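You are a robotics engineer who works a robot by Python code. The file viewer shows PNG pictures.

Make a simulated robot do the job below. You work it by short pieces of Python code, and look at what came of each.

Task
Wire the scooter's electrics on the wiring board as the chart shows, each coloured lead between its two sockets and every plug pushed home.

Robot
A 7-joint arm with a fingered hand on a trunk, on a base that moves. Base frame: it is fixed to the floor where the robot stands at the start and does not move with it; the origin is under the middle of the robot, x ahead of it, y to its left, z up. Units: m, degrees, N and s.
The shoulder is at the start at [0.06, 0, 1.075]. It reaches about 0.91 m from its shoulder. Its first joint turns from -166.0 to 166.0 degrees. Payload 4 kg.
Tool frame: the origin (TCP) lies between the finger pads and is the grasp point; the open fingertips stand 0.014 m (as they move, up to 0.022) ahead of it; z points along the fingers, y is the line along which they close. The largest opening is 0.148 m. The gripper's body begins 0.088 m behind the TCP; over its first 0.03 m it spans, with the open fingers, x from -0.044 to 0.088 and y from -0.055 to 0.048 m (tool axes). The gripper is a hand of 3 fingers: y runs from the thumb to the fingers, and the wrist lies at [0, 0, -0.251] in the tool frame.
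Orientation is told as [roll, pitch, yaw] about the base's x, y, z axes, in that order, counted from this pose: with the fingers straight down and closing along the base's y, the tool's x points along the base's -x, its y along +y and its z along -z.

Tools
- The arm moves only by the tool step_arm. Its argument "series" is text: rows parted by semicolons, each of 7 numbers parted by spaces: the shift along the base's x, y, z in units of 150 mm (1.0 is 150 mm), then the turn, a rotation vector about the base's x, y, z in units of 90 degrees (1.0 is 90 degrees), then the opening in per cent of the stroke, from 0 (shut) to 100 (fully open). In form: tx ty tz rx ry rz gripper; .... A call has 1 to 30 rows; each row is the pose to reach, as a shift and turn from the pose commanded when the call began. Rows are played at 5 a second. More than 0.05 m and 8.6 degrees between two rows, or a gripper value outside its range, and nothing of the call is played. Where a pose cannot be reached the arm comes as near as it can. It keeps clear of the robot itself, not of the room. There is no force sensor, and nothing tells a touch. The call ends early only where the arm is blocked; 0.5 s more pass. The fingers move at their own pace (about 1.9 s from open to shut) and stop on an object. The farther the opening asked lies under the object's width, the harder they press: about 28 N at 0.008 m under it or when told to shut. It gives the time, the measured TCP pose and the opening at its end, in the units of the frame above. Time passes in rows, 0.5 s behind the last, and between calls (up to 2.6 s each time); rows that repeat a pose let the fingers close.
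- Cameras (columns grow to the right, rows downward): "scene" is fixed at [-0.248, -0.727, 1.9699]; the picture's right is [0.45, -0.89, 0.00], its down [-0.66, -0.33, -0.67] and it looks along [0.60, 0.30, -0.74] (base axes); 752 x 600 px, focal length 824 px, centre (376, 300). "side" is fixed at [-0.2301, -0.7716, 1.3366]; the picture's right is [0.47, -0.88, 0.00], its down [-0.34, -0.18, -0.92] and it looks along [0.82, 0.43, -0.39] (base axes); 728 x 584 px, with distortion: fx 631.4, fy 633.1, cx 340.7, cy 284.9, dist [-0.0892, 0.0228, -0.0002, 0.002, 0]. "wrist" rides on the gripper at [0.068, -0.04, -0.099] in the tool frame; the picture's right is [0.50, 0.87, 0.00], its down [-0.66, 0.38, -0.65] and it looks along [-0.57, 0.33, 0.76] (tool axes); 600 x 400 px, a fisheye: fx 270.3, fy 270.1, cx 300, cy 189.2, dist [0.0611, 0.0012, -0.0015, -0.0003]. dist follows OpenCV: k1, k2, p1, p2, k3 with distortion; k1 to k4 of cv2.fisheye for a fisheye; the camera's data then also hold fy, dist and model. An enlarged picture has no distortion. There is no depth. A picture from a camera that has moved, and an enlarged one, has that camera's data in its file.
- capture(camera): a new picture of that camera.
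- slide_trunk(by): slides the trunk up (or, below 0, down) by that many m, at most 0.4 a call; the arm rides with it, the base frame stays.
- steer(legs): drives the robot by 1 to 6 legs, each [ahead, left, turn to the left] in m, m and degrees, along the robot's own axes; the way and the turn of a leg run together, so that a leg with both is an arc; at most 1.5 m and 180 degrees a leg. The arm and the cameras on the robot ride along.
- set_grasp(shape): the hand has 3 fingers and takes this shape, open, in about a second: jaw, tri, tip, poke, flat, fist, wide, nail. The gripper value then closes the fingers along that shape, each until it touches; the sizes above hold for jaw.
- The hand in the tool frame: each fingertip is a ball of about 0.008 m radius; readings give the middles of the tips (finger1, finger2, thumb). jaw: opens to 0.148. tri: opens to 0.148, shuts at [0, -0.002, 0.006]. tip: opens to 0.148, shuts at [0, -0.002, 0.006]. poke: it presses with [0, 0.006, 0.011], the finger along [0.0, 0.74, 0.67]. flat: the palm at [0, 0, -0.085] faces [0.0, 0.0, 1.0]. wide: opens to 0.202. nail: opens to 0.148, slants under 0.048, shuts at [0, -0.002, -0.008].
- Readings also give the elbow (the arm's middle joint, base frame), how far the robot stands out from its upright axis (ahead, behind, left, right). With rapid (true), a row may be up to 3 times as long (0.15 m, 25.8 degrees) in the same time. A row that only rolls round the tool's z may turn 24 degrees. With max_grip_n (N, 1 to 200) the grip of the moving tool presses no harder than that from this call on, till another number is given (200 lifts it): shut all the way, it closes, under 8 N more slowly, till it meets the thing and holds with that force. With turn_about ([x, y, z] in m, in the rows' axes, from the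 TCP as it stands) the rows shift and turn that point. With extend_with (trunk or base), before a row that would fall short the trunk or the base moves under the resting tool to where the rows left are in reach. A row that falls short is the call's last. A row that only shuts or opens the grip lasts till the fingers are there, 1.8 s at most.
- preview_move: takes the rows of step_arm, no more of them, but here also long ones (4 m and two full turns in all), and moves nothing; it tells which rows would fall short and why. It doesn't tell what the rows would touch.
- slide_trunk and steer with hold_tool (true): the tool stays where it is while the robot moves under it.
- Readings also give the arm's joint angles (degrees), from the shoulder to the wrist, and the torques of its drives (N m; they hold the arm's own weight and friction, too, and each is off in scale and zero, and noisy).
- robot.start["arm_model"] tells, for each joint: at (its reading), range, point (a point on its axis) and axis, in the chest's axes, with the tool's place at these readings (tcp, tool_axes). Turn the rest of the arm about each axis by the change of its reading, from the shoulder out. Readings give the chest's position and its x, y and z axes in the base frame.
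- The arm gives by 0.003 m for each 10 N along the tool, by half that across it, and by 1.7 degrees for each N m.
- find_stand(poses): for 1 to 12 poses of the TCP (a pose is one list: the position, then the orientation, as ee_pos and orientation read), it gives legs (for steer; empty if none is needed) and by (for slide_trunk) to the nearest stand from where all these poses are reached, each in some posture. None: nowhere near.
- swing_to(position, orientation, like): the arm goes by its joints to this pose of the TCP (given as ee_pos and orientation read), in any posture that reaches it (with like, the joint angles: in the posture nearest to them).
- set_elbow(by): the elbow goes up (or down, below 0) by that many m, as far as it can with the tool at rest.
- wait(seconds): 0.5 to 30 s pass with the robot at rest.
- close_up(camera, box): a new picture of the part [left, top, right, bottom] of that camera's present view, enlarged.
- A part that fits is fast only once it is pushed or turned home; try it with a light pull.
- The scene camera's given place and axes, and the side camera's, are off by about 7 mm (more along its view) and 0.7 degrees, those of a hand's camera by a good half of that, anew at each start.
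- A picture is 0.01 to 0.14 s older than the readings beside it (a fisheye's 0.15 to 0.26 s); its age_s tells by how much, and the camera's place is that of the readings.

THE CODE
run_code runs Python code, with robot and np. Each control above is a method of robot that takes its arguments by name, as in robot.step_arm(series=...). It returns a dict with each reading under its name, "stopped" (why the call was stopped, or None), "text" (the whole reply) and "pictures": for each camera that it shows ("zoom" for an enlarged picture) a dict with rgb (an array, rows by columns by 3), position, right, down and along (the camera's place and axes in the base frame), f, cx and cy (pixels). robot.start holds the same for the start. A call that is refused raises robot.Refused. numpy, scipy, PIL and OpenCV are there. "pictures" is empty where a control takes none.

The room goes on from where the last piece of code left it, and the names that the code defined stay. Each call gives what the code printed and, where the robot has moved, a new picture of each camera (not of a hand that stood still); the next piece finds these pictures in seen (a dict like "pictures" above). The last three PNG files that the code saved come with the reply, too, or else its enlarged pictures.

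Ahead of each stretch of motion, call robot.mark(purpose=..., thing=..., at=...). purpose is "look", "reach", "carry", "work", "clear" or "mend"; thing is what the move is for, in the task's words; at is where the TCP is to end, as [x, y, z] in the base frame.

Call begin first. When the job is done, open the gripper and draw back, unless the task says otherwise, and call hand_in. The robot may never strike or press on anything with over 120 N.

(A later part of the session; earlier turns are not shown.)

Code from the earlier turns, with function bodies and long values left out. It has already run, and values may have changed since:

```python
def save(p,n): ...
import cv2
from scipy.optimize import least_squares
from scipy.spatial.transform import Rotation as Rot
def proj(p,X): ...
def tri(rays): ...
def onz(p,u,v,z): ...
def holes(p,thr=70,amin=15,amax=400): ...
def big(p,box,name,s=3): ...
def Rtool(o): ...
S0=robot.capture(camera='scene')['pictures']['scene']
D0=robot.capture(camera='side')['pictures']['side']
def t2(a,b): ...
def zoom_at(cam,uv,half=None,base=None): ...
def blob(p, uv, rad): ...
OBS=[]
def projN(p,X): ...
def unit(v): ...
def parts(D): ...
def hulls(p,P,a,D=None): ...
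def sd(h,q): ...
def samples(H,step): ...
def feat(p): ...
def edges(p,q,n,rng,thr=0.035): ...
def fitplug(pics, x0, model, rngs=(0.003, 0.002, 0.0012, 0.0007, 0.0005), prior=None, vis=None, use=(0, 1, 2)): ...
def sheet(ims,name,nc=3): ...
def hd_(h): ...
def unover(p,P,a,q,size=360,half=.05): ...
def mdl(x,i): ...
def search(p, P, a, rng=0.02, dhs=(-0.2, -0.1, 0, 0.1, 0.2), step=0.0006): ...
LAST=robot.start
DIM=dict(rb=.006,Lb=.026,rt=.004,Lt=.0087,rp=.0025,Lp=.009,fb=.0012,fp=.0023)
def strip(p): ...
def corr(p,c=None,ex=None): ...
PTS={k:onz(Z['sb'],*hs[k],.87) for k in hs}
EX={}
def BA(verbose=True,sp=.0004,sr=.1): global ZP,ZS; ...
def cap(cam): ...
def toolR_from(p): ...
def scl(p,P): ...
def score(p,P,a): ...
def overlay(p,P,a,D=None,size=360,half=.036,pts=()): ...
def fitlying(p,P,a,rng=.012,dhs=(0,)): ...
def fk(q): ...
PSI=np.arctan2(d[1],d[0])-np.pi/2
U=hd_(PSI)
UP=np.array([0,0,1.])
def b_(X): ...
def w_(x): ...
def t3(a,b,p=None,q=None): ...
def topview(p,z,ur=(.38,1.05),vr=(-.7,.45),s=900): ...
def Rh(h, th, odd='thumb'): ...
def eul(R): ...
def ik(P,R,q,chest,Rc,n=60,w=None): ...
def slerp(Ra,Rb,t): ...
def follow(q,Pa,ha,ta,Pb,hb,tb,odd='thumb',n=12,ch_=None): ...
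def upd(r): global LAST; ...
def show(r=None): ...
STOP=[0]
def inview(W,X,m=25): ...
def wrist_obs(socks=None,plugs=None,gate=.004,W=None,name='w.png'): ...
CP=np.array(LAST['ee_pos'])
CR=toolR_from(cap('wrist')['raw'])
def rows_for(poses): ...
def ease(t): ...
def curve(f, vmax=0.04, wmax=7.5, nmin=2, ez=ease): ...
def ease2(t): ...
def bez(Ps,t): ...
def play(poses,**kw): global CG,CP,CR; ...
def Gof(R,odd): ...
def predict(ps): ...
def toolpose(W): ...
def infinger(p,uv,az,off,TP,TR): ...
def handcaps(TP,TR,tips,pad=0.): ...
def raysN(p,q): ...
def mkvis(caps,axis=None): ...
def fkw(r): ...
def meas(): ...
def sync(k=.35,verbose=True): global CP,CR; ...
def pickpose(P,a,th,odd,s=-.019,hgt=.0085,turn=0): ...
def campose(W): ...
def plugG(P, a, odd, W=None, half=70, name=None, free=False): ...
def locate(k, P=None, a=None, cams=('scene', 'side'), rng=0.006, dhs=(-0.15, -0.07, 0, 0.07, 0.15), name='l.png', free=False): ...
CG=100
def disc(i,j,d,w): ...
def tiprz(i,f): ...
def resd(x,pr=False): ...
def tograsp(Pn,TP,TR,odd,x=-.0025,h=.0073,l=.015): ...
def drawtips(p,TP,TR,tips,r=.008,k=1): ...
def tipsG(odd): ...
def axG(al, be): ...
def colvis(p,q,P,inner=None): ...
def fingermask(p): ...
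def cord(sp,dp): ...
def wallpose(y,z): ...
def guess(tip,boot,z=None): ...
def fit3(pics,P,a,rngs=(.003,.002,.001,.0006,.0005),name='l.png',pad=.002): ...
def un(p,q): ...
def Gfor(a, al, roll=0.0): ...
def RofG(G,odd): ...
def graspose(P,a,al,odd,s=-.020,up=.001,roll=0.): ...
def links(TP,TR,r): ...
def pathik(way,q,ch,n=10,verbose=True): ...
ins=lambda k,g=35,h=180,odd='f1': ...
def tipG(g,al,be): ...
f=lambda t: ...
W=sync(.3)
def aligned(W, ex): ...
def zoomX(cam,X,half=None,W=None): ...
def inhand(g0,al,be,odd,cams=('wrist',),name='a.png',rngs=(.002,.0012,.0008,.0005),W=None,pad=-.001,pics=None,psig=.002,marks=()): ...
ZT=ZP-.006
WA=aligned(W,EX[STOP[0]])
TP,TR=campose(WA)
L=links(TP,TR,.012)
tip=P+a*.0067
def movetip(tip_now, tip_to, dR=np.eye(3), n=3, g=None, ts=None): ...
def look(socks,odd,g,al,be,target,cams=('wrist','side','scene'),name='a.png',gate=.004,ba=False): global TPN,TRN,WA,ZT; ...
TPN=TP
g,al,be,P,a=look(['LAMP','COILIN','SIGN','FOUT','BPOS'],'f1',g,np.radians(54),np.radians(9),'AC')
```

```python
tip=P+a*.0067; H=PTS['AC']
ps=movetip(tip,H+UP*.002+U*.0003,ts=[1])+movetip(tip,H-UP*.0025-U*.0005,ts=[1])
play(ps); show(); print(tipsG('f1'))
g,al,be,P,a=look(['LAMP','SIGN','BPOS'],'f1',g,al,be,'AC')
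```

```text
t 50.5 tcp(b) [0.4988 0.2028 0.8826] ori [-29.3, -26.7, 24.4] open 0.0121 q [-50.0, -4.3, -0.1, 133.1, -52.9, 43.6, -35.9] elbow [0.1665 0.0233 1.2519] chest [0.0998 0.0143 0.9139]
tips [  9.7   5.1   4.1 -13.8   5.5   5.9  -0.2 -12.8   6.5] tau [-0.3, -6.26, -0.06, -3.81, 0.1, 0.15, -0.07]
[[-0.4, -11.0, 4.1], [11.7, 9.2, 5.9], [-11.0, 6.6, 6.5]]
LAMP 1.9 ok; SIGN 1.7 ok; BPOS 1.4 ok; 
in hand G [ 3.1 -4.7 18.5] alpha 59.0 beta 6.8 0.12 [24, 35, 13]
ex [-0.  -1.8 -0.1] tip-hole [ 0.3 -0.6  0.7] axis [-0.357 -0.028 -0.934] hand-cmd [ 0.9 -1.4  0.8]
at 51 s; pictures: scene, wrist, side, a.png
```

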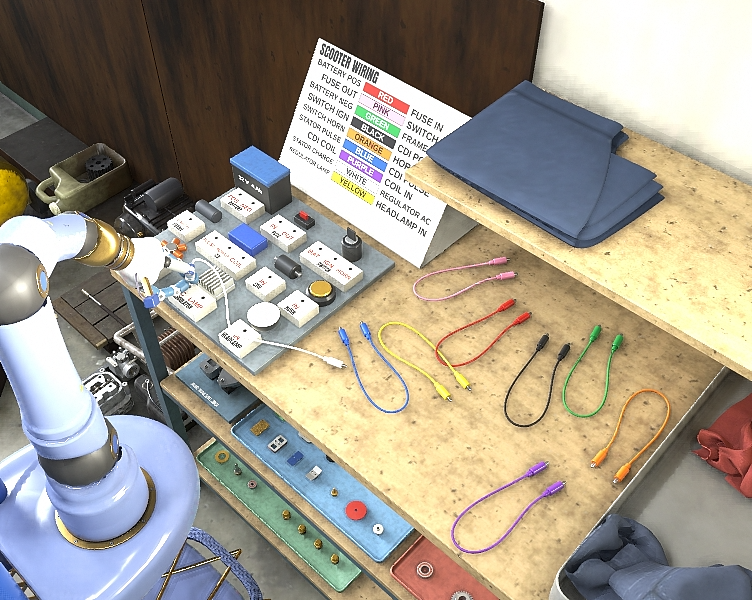

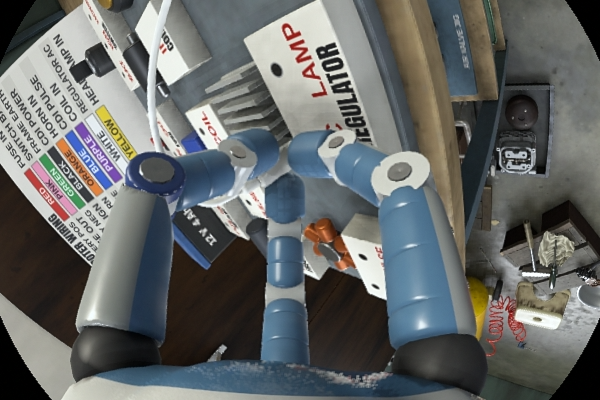

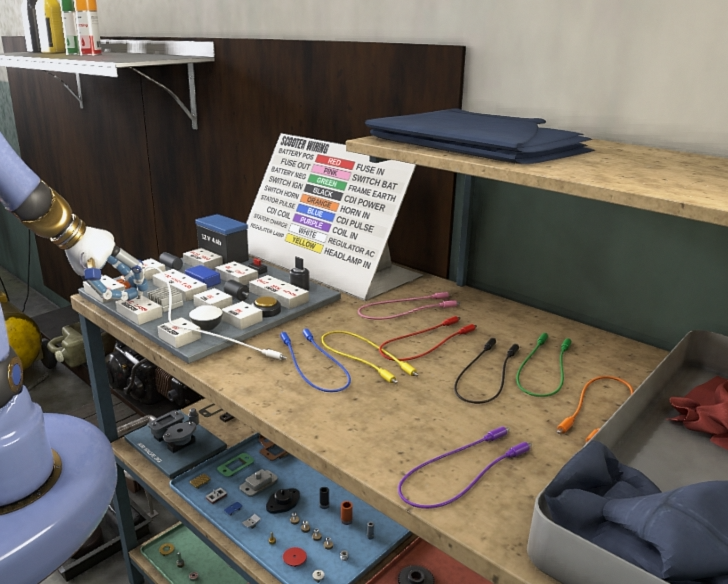

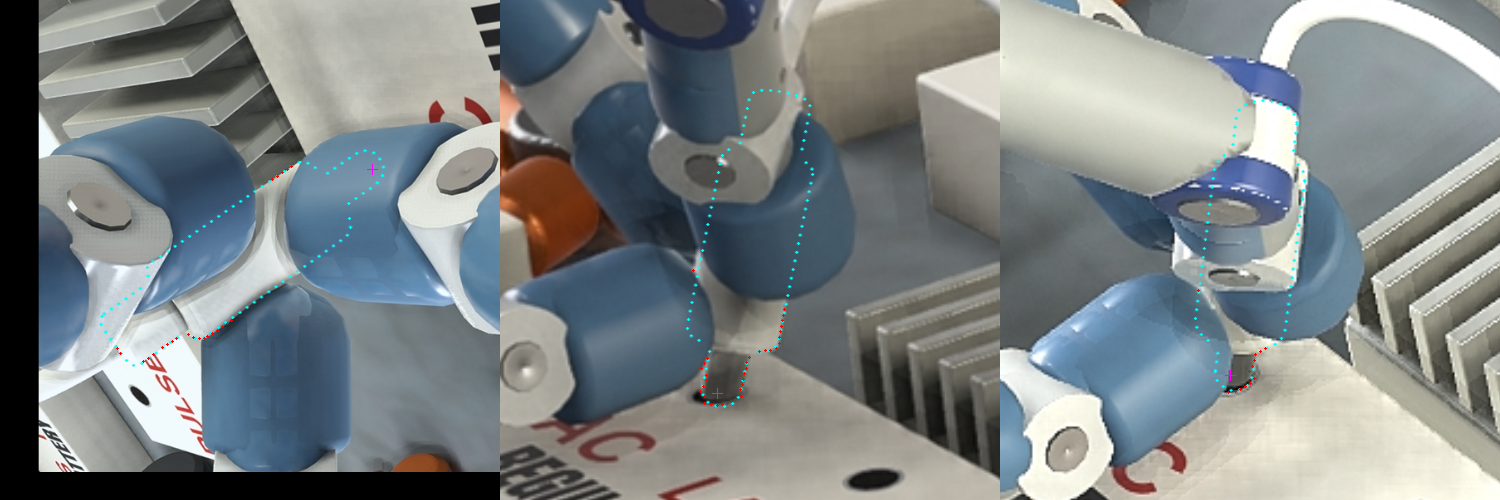

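```python
P0=CP.copy()
play([(P0+w_([-.003,.001,0]),CR,CG),(P0+w_([-.0065,.0012,0]),CR,CG)]); show(); print(tipsG('f1'))
g,al,be,P,a=look(['LAMP','SIGN','BPOS'],'f1',g+np.array([0,.002,.003]),al-np.radians(11),be,'AC')
save(zoomX('side',PTS['AC']),'b.png')
```

```text
t 51.4 tcp(b) [0.4921 0.2029 0.8831] ori [-29.3, -26.7, 24.4] open 0.0117 q [-50.5, -4.8, 0.5, 133.8, -52.8, 44.2, -35.1] elbow [0.1638 0.0207 1.2513] chest [0.0998 0.0144 0.9138]
tips [  5.9   3.7   3.6 -11.7   7.2   4.9  -0.7 -11.7   5.8] tau [-0.22, -7.09, 0.12, -3.92, 0.0, 0.25, -0.11]
[[0.3, -7.0, 3.6], [12.1, 6.5, 4.9], [-9.8, 6.5, 5.8]]
LAMP 3.1 ok; SIGN 2.4 ok; BPOS 3.8 ok; 
in hand G [ 4.2 -2.1 20.2] alpha 61.9 beta -17.6 0.16 [22, 28, 15]
ex [ 2.5 -2.8 -0.2] tip-hole [-0.9 -1.8  1.6] axis [-0.386 -0.434 -0.814] hand-cmd [ 3.1 -2.3  0.9]
at 51 s; pictures: scene, wrist, side, a.png, b.png
```

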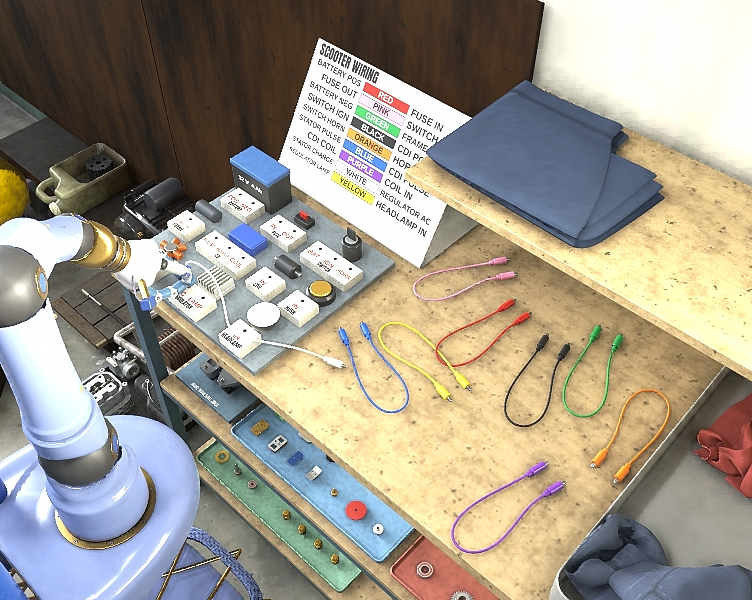

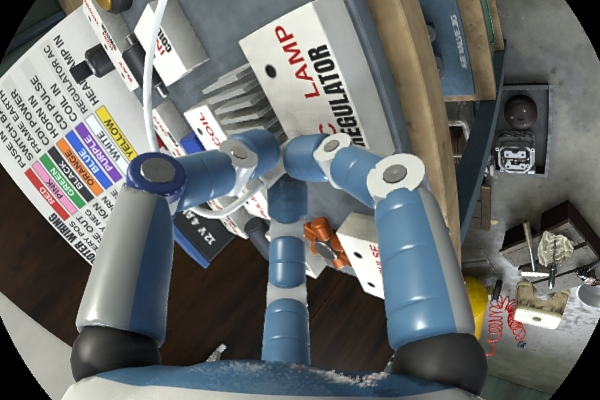

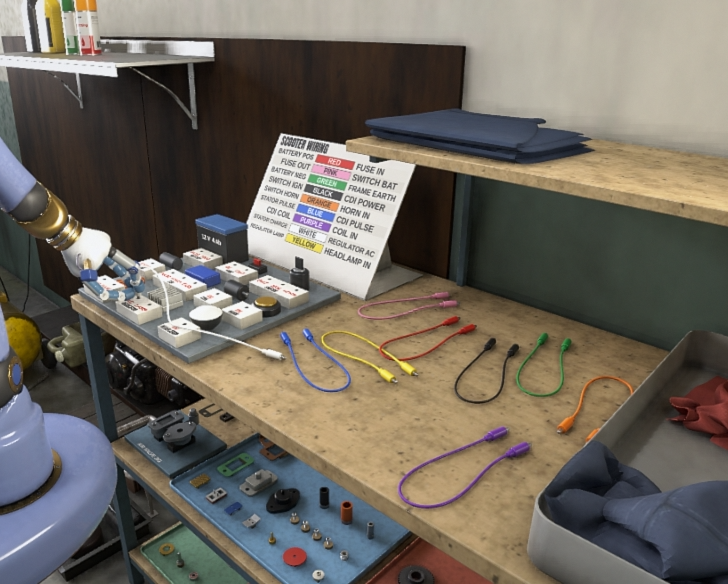

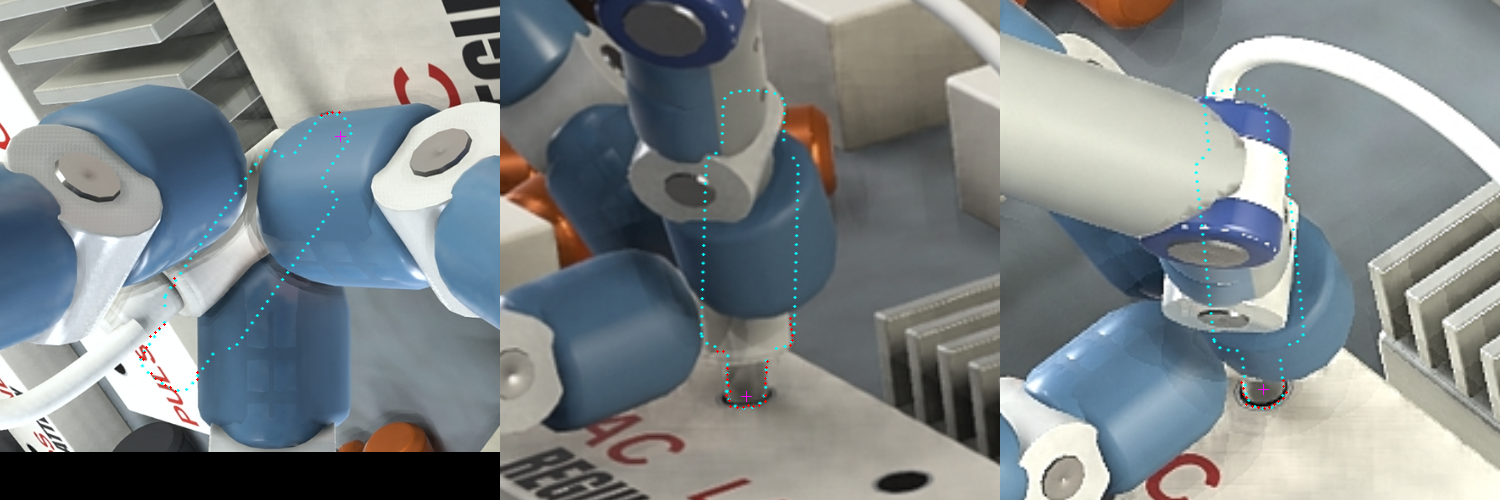

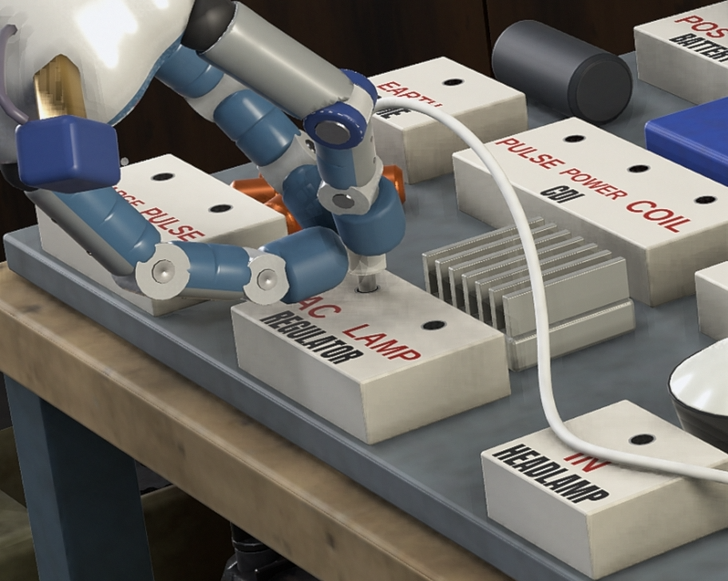

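```python
W=cap('wrist'); TP,TR=campose(W); print(b_(TP-CP)*1000,b_(np.array(LAST['ee_pos'])-CP)*1000)
G=Gof(TR,'f1'); a0=unit(w_([-.08,0,-1])); ag=G.T@a0; g0=G.T@(PTS['AC']+UP*.0005-a0*.0067-TP); print(g0*1000)
g,al,be,P,a=look(['LAMP'],'f1',g0,np.arctan2(-ag[1],ag[2]),np.arcsin(ag[0]),'AC')
p=zoomX('side',PTS['AC']); c=projN(p,PTS['AC'])[0].astype(int); big(p,(c[0]-60,c[1]-70,c[0]+60,c[1]+30),'b.png',6)
p=zoomX('scene',PTS['AC']); c=projN(p,PTS['AC'])[0].astype(int); big(p,(c[0]-60,c[1]-70,c[0]+60,c[1]+30),'c.png',6)
```

```text
[-0.1709 -0.2445  1.0718] [ 0.6352 -0.6987  1.4038]
[ 1.1206 -0.6307 21.9745]
LAMP 3.1 ok; 
in hand G [ 1.5 -2.3 21. ] alpha 43.8 beta 11.1 0.16 [17, 37, 15]
ex [ 0.5 -2.5  1.4] tip-hole [-0.7 -1.7  1.7] axis [-0.1    0.038 -0.994] hand-cmd [ 1.1 -2.5  2.5]
at 51 s; pictures: a.png, b.png, c.png
```

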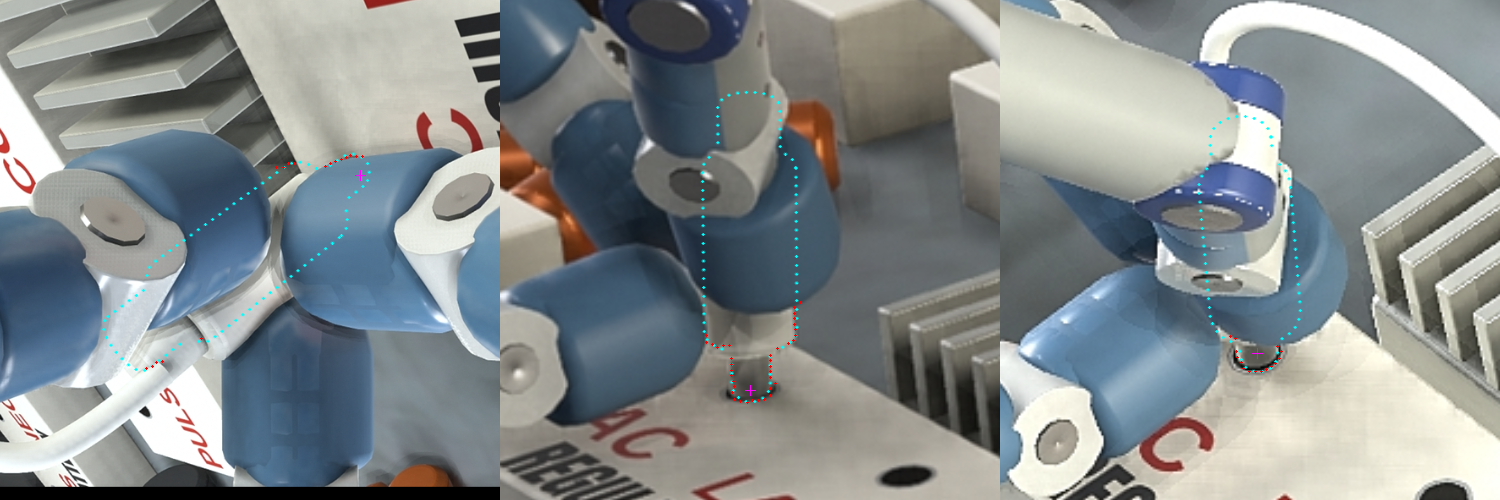

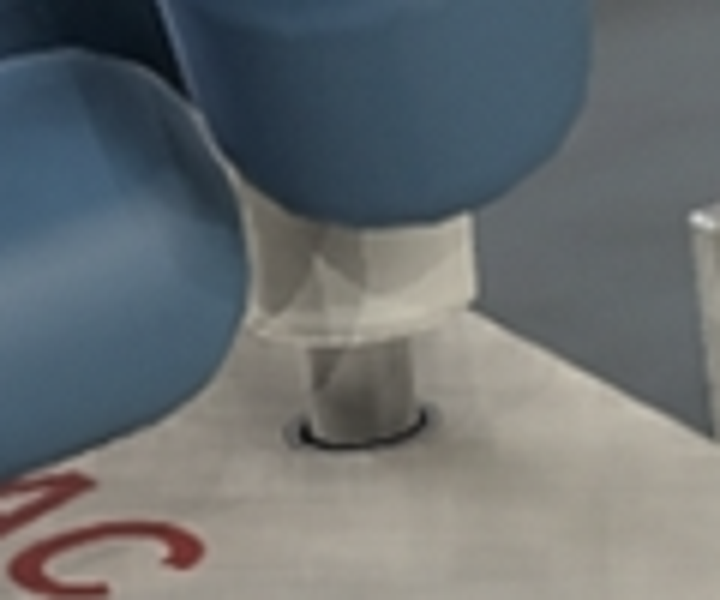

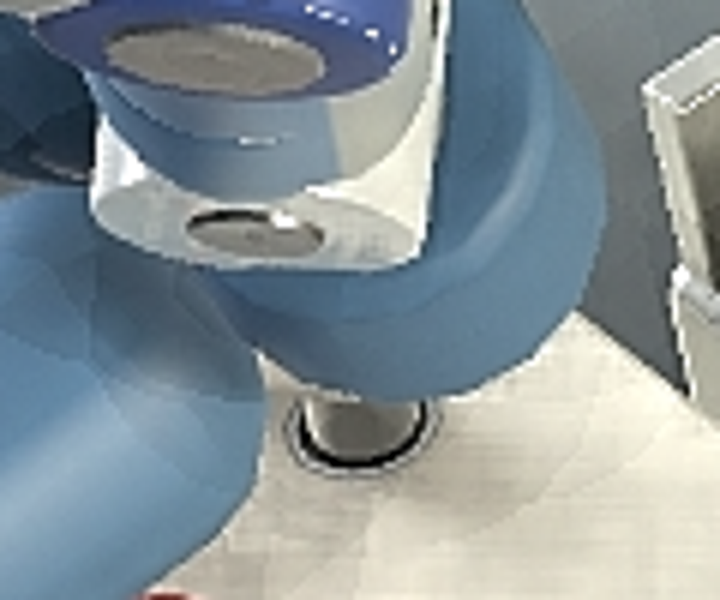

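```python
def gravfit(): pass
def force(r,r0):
    q=np.array(r['joint angles']); p,R,pts,ax=fk(q); Rc=np.array(r['chest axes']).T
    J=np.cross(ax,p-pts); dt=np.array(r['joint torques'])-np.array(r0['joint torques']); w=1/np.array([.5,.7,.4,.35,.15,.12,.05])
    F=np.linalg.lstsq(J*w[:,None],-dt*w,rcond=None)[0]; return np.round(b_(Rc@F),1)
def closeups(k,name='b.png',cams=('side','scene'),up=.010,half=.026,S=600):
    ims=[]
    for c in cams:
        p=zoomX(c,PTS[k]+UP*up); sc=scl(p,PTS[k]); q=projN(p,PTS[k]+UP*up)[0]; h=half*sc; kk=S/(2*h)
        M=np.array([[kk,0,-(q[0]-h)*kk+.5*kk-.5],[0,kk,-(q[1]-h)*kk+.5*kk-.5]]); im=cv2.warpAffine(p['rgb'],M,(S,S),flags=cv2.INTER_CUBIC)
        ims.append(im)
    sheet(ims,name,len(ims))
r0=LAST; P0=CP.copy()
play([(P0+w_([-.0005,0,-.002]),CR,CG),(P0+w_([-.001,0,-.004]),CR,CG)]); show(); print(tipsG('f1'),force(LAST,r0),b_(np.array(LAST['ee_pos'])-CP)*1000)
closeups('AC')
```

```text
t 52.2 tcp(b) [0.4895 0.2015 0.8789] ori [-29.3, -26.6, 24.4] open 0.011 q [-50.5, -4.6, 0.7, 134.3, -53.2, 43.9, -34.2] elbow [0.1681 0.0205 1.2534] chest [0.0999 0.0144 0.9138]
tips [  5.9   3.7   3.6 -11.5   4.9   5.2  -0.2 -10.2   4.5] tau [0.31, -6.97, -0.36, -4.4, -0.14, 0.3, -0.1]
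[[0.3, -7.0, 3.6], [10.0, 7.5, 5.2], [-8.7, 5.3, 4.5]] [-1.7  0.3  0. ] [-0.9882 -2.0726  1.2038]
at 52 s; pictures: scene, wrist, side, b.png
```

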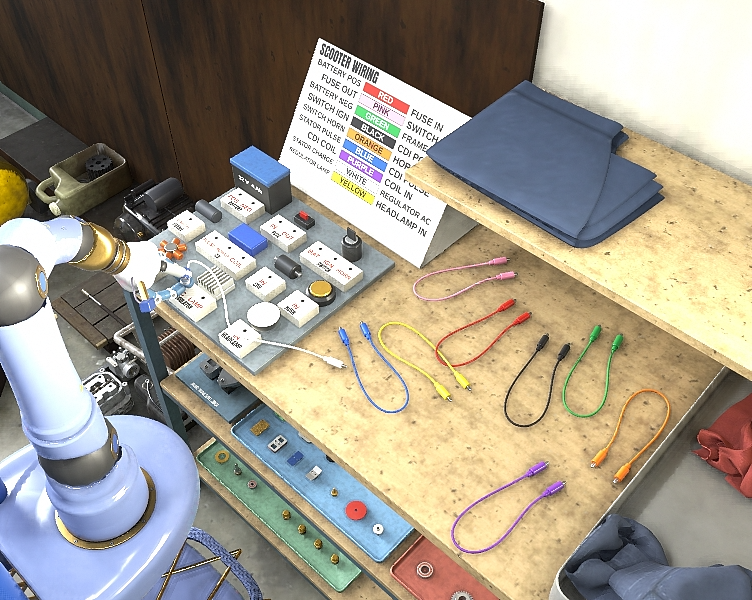

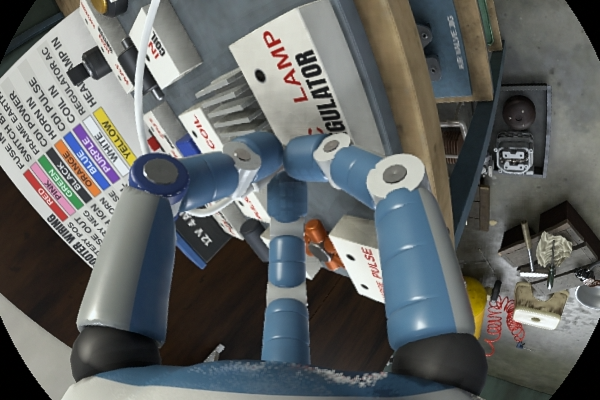

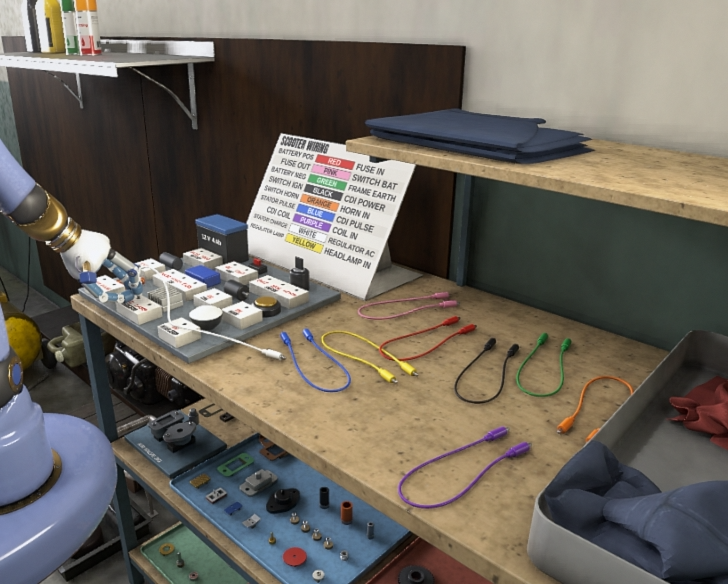

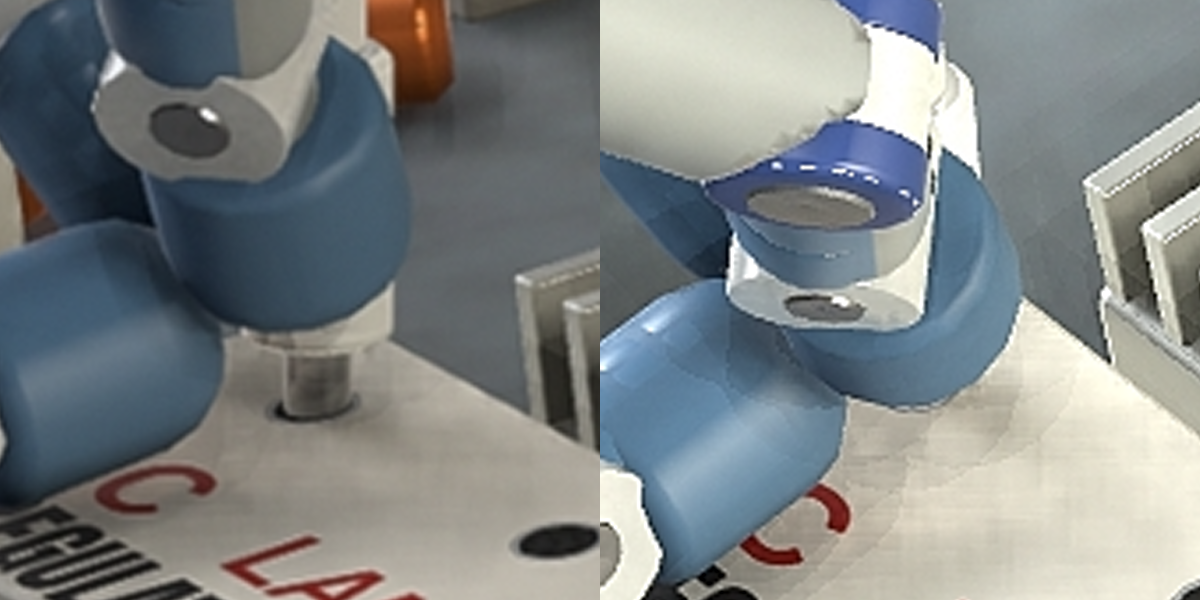

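```python
def boardcheck(ks,cams=('scene','side')):
    out={}
    for k in ks:
        for c in cams:
            p=zoomX(c,PTS[k]); uv=projN(p,PTS[k])[0]; b=blob(p,uv,24)
            if b is not None and b[2]>.93: out[k,c]=onz(p,*b[0],ZS); print(k,c,np.round(b_(out[k,c]-PTS[k])*1000,2)[:2],np.round(b[0]-uv,1))
    return out
boardcheck(['LAMP','HEADIN','SHORN','BPOS','CPULSE'])
W=cap('wrist'); save(zoom_at('wrist',(260,170),half=80),'a.png')
```

```text
LAMP scene [0.06 0.18] [-0.2  0. ]
LAMP side [-0.03 -0.1 ] [-0.  -0.1]
HEADIN scene [0.15 0.19] [-0.  -0.2]
HEADIN side [-0.04 -0.11] [-0.  -0.1]
SHORN scene [0.02 0.13] [-0.3  0.2]
SHORN side [0.11 0.05] [ 0.  -0.3]
BPOS scene [0.2  0.21] [ 0.1 -0.2]
BPOS side [-0.26 -0.49] [0.  0.3]
CPULSE scene [0.15 0.12] [ 0.2 -0. ]
CPULSE side [-0.18 -0.28] [-0.1  0.1]
at 52 s; pictures: a.png
```

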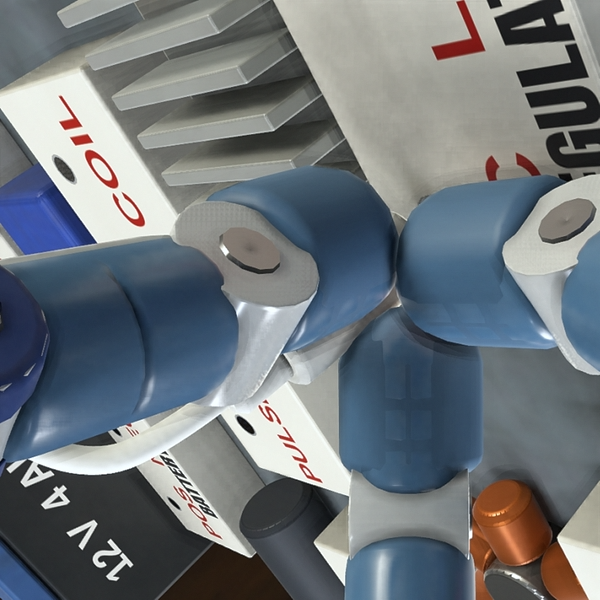

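```python
def insock(k,tilt0=(0,0),depth=.003,cams=('wrist','side','scene'),name='a.png',pad=-.0015,rngs=(.002,.0012,.0008,.0005)):
    W=cap('wrist'); TP,TR=campose(W); H=PTS[k]
    pics=[zoomX(c,H+UP*.018,half=70 if c=='wrist' else None,W=W) for c in cams]
    def mdl(x,i):
        a=unit(w_([x[0],x[1],-1])); P=H+w_([x[3],x[4],0])+a*(x[2]-.009)
        if pics[i]['cam']=='wrist': P=P+x[5:8]
        return P,a,DIM
    vis0=mkvis(handcaps(TP,TR,LAST['fingertips'],pad),-UP)
    def vis(p,q,P):
        ok=vis0(p,q,P); d=raysN(p,q); w=H-p['position']; t=(d[:,:2]@w[:2])/(d[:,:2]**2).sum(1)
        return ok&(p['position'][2]+t*d[:,2]>ZS+.0015)
    x,m,n,E=fitplug(pics,np.r_[tilt0,depth,0,0,0,0,0],mdl,rngs=rngs,vis=vis,prior=lambda x:np.r_[np.repeat(x[3:5]/.0005*.1,9),np.repeat(x[5:8]/.0012*.1,4)])
    print(k,'pin points (u,v) deg',np.round(np.degrees(np.arctan(x[:2])),1),'depth mm',round(x[2]*1000,1),'off',np.round(x[3:]*1000,1),round(m,2),[sum(len(z) for z in e[0]) for e in E])
    ims=[]
    for i,p in enumerate(pics):
        P,a,_=mdl(x,i); sc=scl(p,P); S=500; im=overlay(p,P,a,size=S,half=.032); c=projN(p,P-a*.013)[0]; h=.032*sc; kk=S/(2*h)
        for z in np.vstack(E[i][0]): cv2.circle(im,tuple(np.round((z-(c-h))*kk-.5).astype(int)),1,(255,0,0),-1)
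        ims.append(im)
    if name: sheet(ims,name,len(ims))
    P,a,_=mdl(x,len(pics)-1); return P,a,x
P,a,x=insock('AC',(-.08,.06))
for odd in ('f1',):
    G=Gof(CR,odd); print(G.T@(P-CP)*1000,G.T@a)
```

```text
AC pin points (u,v) deg [-7.5  0. ] depth mm 2.3 off [ 0.5 -0.1  0.3 -1.5  0.2] 0.09 [4, 53, 29]
[ 0.089   3.3877 19.4751] [ 0.1544 -0.7043  0.693 ]
at 52 s; pictures: a.png
```

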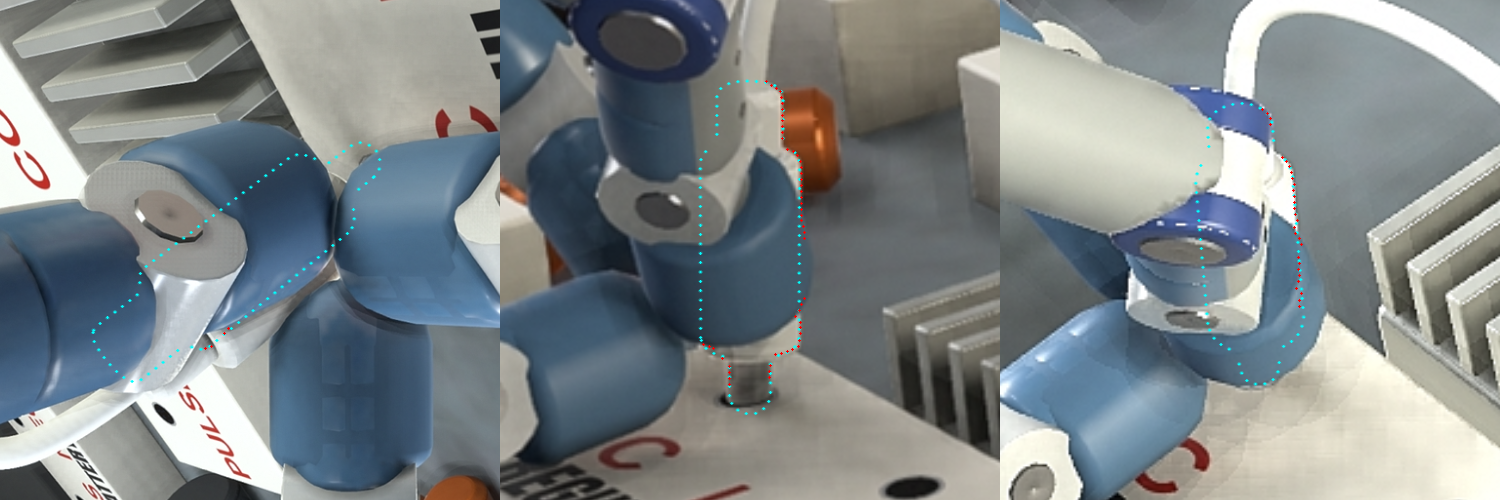

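```python
P,a,x=insock('AC',(-.22,-.1),depth=.0026,pad=-.002)
G=Gof(CR,'f1'); print(G.T@(P-CP)*1000,G.T@a)
```

```text
AC pin points (u,v) deg [-8.1 -1. ] depth mm 2.7 off [ 0.5 -0.1 -0.6  1.9 -0.2] 0.09 [22, 54, 34]
[ 0.275   3.185  19.7715] [ 0.1371 -0.7131  0.6875]
at 52 s; pictures: a.png
```

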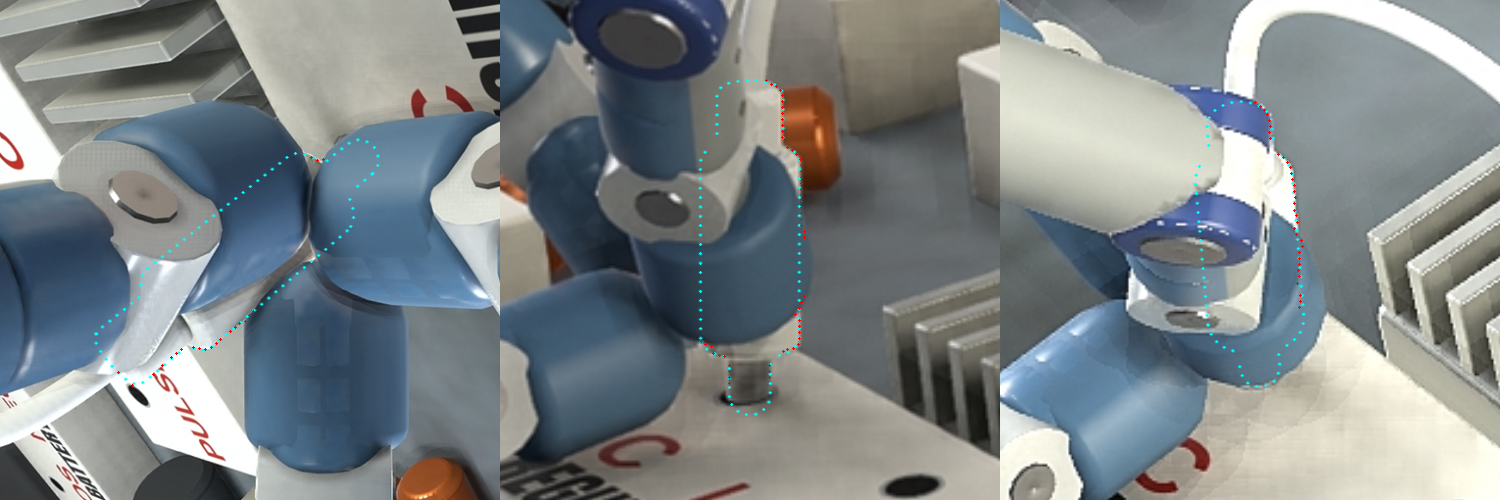

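```python
r0=LAST; P0=CP.copy()
play([(P0+w_([-.0017,0,0]),CR,CG),(P0+w_([-.0034,-.0002,0]),CR,CG)]); show(); print(tipsG('f1'),force(LAST,r0),b_(np.array(LAST['ee_pos'])-CP)*1000)
P,a,x=insock('AC',(-.08,0),depth=.003,pad=-.002)
```

```text
t 53.1 tcp(b) [0.4878 0.2037 0.8769] ori [-29.4, -26.5, 24.3] open 0.0099 q [-50.6, -4.8, 0.9, 134.8, -53.3, 43.9, -33.7] elbow [0.1616 0.0199 1.2535] chest [0.0999 0.0144 0.9138]
tips [ 7.4  3.3  3.  -7.4  3.6  3.5  0.7 -9.2  3.3] tau [0.43, -7.75, -0.39, -4.94, -0.39, 0.15, -0.08]
[[-0.8, -8.1, 3.0], [6.8, 4.6, 3.5], [-8.3, 4.0, 3.3]] [-1.1 -0.5 -0.8] [ 0.7358  0.3524 -0.7962]
AC pin points (u,v) deg [0.4 1.8] depth mm 1.2 off [ 1.5  0.1 -0.3  0.3 -1.1] 0.12 [8, 32, 23]
at 53 s; pictures: scene, wrist, side, a.png
```

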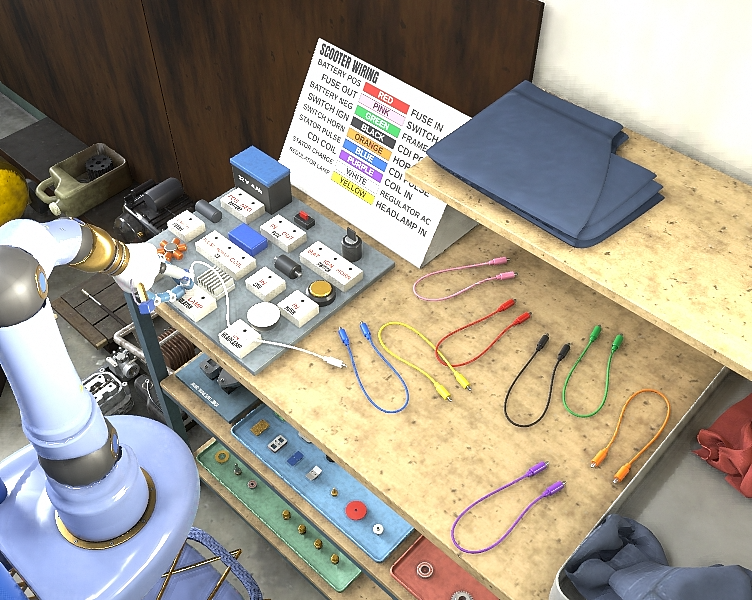

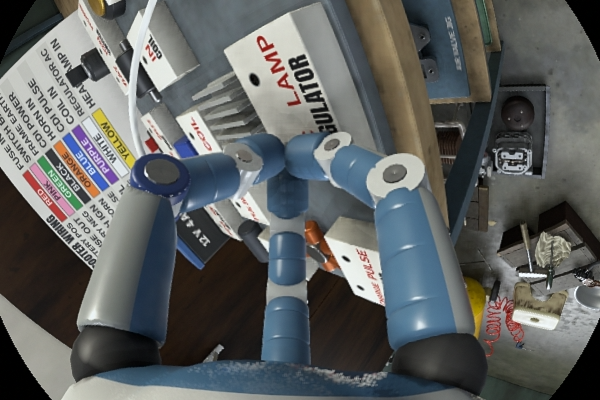

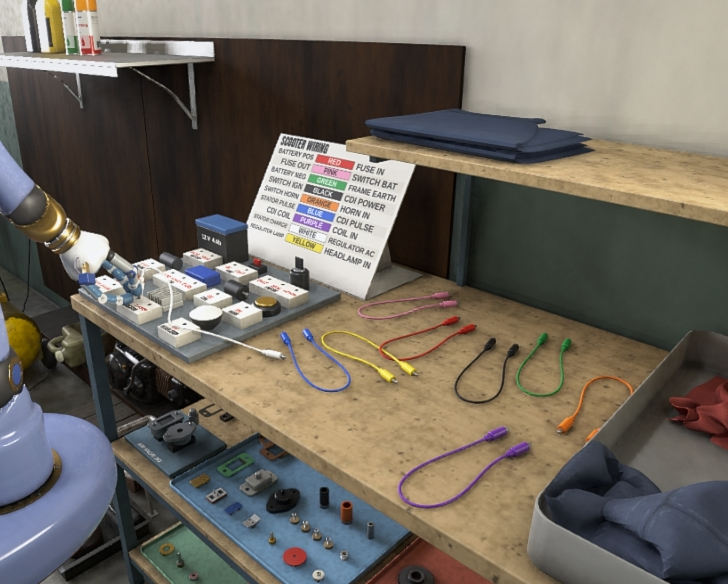

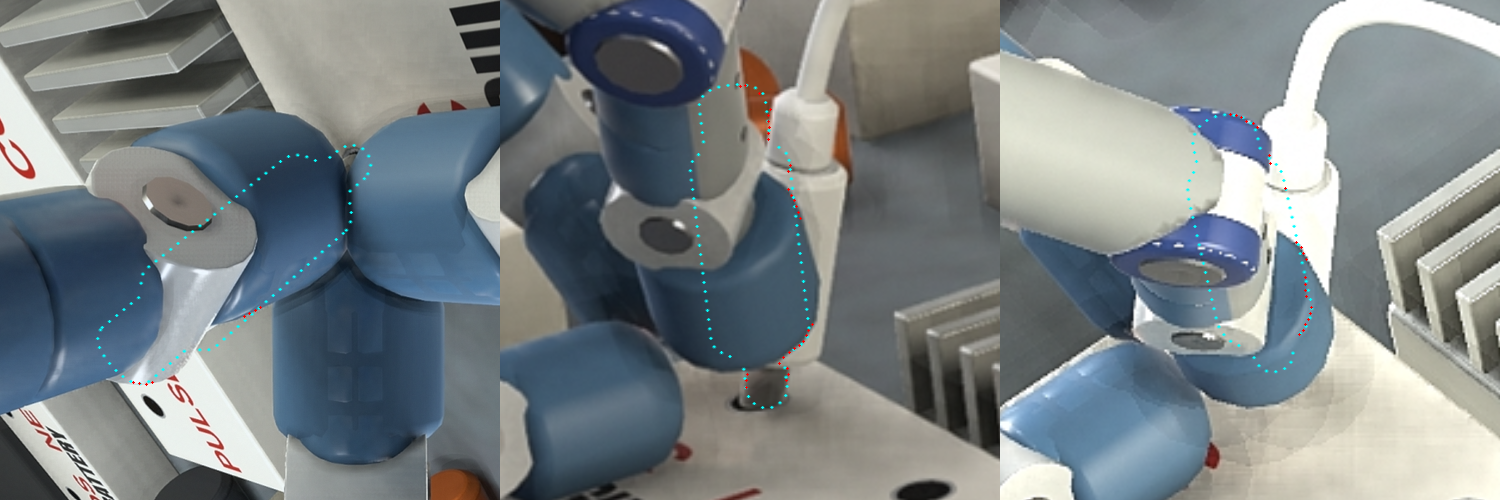

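```python
P,a,x=insock('AC',(-.22,.08),depth=.0025,pad=-.002,cams=('side','scene'),name='b.png')
robot.mark(purpose='work',thing='white plug into REGULATOR AC',at=[float(v) for v in PTS['AC']+UP*.028])
R1=Rh(215,0,'f1'); top=P-a*.035
P1=top+UP*.03-U*.004
Pa,Ra=CP.copy(),CR.copy()
f=lambda t:(bez([Pa,Pa+w_([-.022,0,.018]),P1+w_([-.025,0,.005]),P1],t),slerp(Ra,R1,t),2.5+(22-2.5)*min(1,max(0,(t-.15)/.4)))
ps=curve(f,vmax=.02,wmax=8,ez=ease2)
top_b=b_(top)
for Pp,R,gg in ps:
    L=links(Pp,R,.008+gg*.00074); d=[min(np.linalg.norm(np.cross(X-P,a)) if (X-P)@a>-.06 else .09 for X in np.vstack([Lf[i]+(Lf[i+1]-Lf[i])*np.linspace(0,1,5)[:,None] for i in range(3)])) for Lf in L]
    print(np.round(b_(Pp-PTS['AC'])*1000),round(gg),np.round(np.array(d)*1000),np.round((L[:,:3,2].min(1)-ZS)*1000))
```

```text
AC pin points (u,v) deg [-12.3   5.8] depth mm 2.2 off [ 1.  -0.3  0.   0.   0. ] 0.04 [79, 45]
[-21.   2.  25.] 2 [29. 23. 20.] [14. 21. 24.]
[-25.   1.  33.] 5 [37. 29. 24.] [22. 29. 32.]
[-26.   0.  43.] 12 [45. 34. 24.] [31. 39. 43.]
[-23.  -1.  54.] 20 [50. 38. 20.] [41. 49. 54.]
[-17.  -3.  63.] 22 [49. 37. 15.] [52. 58. 62.]
[-8. -4. 69.] 22 [43. 34. 90.] [60. 63. 66.]
[-0. -4. 71.] 22 [36. 31. 90.] [64. 65. 66.]
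[ 6. -4. 71.] 22 [31. 28. 90.] [65. 65. 65.]
at 53 s; pictures: b.png
```

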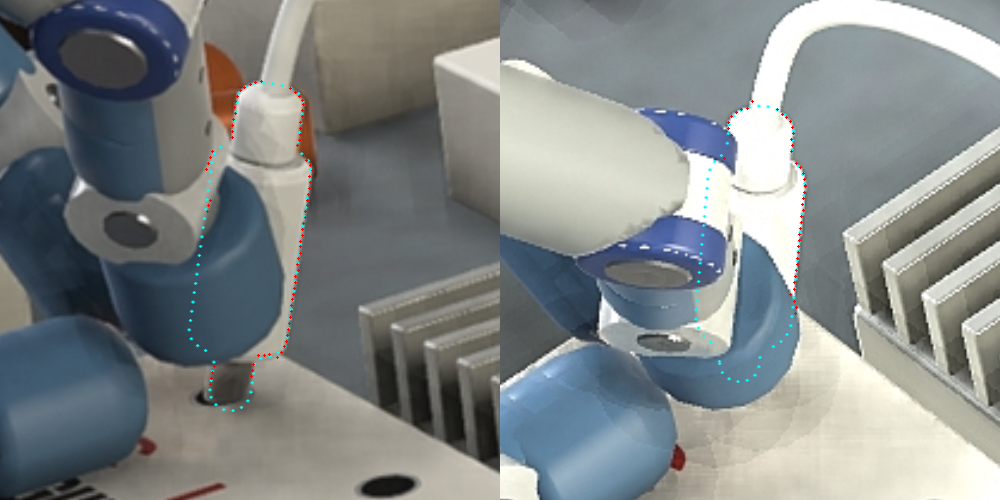

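```python
def seg(A,B,n=8): return A+(B-A)*np.linspace(0,1,n)[:,None]
def clearance(Pp,R,gg,obs):
    L=links(Pp,R,.008+gg*.00074); X=np.vstack([seg(Lf[i],Lf[i+1]) for Lf in L for i in range(3)])
    return [round(float((np.linalg.norm(X[:,None]-O[None],axis=2).min()-r-.009)*1000)) for O,r in obs],round((X[:,2].min()-.009-ZS)*1000)
pz=[zoomX(c,PTS['AC']+w_([.02,-.04,.04]),half=70) for c in ('side','scene')]
top=P-a*.0347; e=hd_(np.radians(-62)+PSI)
arch=np.array([top,top-a*.012]+[top-a*.012+e*.02*(1-np.cos(t))+UP*.017*np.sin(t) for t in np.linspace(.3,1.9,7)]+[top-a*.012+e*d+UP*z for d,z in((.04,.012),(.055,.005),(.07,-.003))])
ims=[]
for p in pz:
    im=p['rgb'].copy()
    for q in projN(p,arch): cv2.circle(im,tuple(np.round(q).astype(int)),3,(255,0,255),-1)
    ims.append(im[:580,:728])
sheet(ims,'a.png',2)
Cc=P-a*.018; R1=Rh(122,0,'f1'); P1=Cc+UP*.006; back=-hd_(np.radians(-40)+PSI)
f=lambda t:(bez([Pa,Pa+w_([-.012,0,.012]),P1+back*.024+UP*.004,P1],t),slerp(Ra,R1,min(1,t*1.15)),2.5+(24-2.5)*min(1,max(0,(t-.1)/.35)))
ps=curve(f,vmax=.006,wmax=8,ez=ease2)
for Pp,R,gg in ps: print(np.round(b_(Pp-PTS['AC'])*1000),round(gg),clearance(Pp,R,gg,[(seg(P,P-a*.026),.006),(seg(P-a*.026,top),.004),(arch,.002)]))
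```

```text
[-18.   2.  21.] 2 ([2, 9, 16], 2)
[-20.   2.  23.] 3 ([4, 11, 17], 4)
[-21.   3.  25.] 8 ([6, 11, 18], 4)
[-21.   3.  27.] 13 ([6, 11, 18], 5)
[-20.   4.  29.] 18 ([6, 9, 16], 6)
[-18.   5.  30.] 24 ([6, 8, 14], 7)
[-15.   5.  31.] 24 ([4, 6, 12], 10)
[-12.   5.  32.] 24 ([2, 4, 10], 12)
[-8.  5. 32.] 24 ([2, 4, 9], 14)
[-4.  3. 32.] 24 ([3, 5, 10], 16)
[ 0.  1. 31.] 24 ([5, 7, 12], 16)
[ 4. -1. 31.] 24 ([8, 10, 15], 16)
[ 6. -3. 30.] 24 ([10, 12, 17], 15)
at 53 s; pictures: a.png
```

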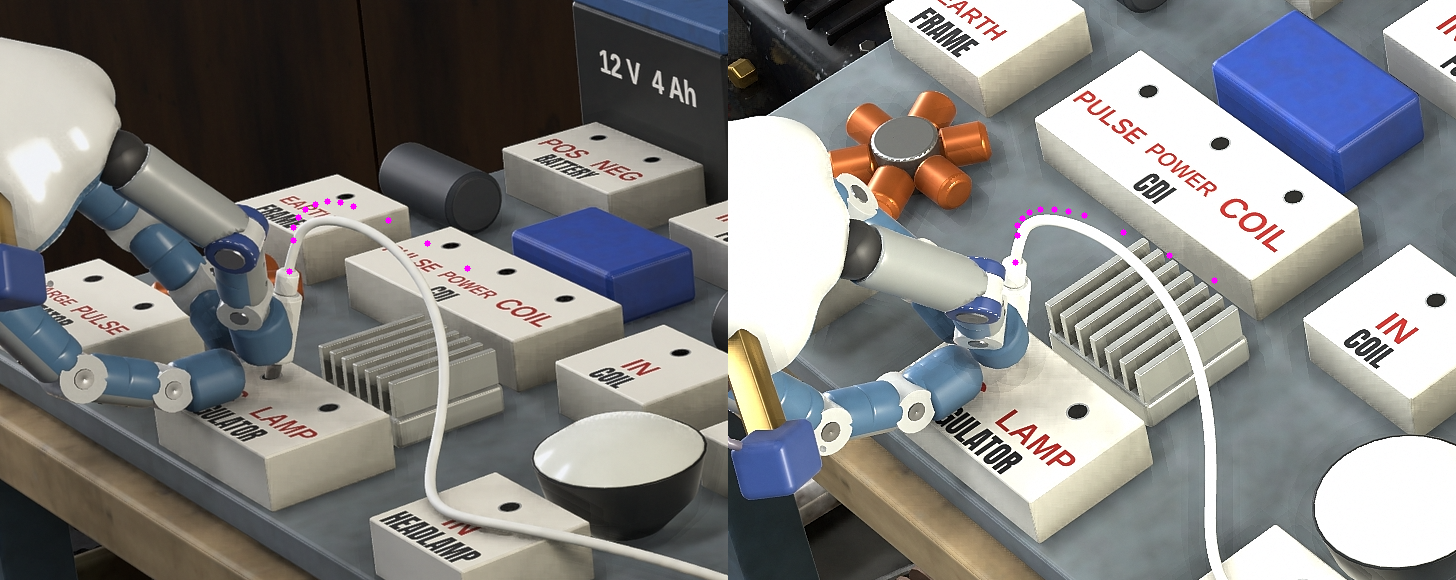

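```python
back=-hd_(np.radians(-30)+PSI)
f=lambda t:(bez([Pa,Pa+w_([-.014,0,.014]),P1+back*.024+UP*.004,P1],t),slerp(Ra,R1,min(1,t*1.15)),2.5 if t<.09 else 2.5+(29-2.5)*min(1,max(0,(t-.04)/.4)))
ps=curve(f,vmax=.006,wmax=8,ez=ease2)
print([(round(gg),)+tuple(clearance(Pp,R,gg,[(seg(P,P-a*.026),.006),(arch,.002)])) for Pp,R,gg in ps])
play(ps); show(); W=sync(.3); print(tipsG('f1'))
P,a,x=insock('AC',(-.21,.1),depth=.0023,pad=0.001)
G=Gof(CR,'f1'); print('body centre in G',G.T@(P-a*.018-CP)*1000)
```

```text
[(2, [2, 16], 2), (7, [5, 17], 3), (12, [7, 18], 3), (18, [8, 18], 4), (24, [7, 16], 5), (29, [7, 14], 7), (29, [4, 11], 10), (29, [3, 10], 12), (29, [3, 10], 14), (29, [5, 11], 16), (29, [8, 14], 16), (29, [11, 17], 16), (29, [14, 20], 15)]
t 56.4 tcp(b) [0.5112 0.199  0.8893] ori [-0.2, 0.1, -43.9] open 0.0428 q [-36.9, 8.9, -9.9, 105.9, 1.5, 65.5, -35.6] elbow [0.2332 0.0599 1.2413] chest [0.0999 0.0144 0.9138]
tips [ 26.1  14.8   5.3 -25.9  14.6   6.4   0.4 -29.1   6.1] tau [-0.11, -14.05, -0.15, -4.91, 0.0, 0.03, -0.05]
err mm [0.2 0.1 1.7] deg [-0.15  0.17  0.04]
[[-0.2, -30.0, 5.3], [25.6, 15.1, 6.4], [-25.4, 14.2, 6.1]]
AC pin points (u,v) deg [-12.5   6.6] depth mm -2.1 off [-0.1  0.  -2.   1.4  0.3] 0.05 [96, 0, 0]
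body centre in G [-0.385   0.4058  2.399 ]
at 56 s; pictures: scene, wrist, side, a.png
```

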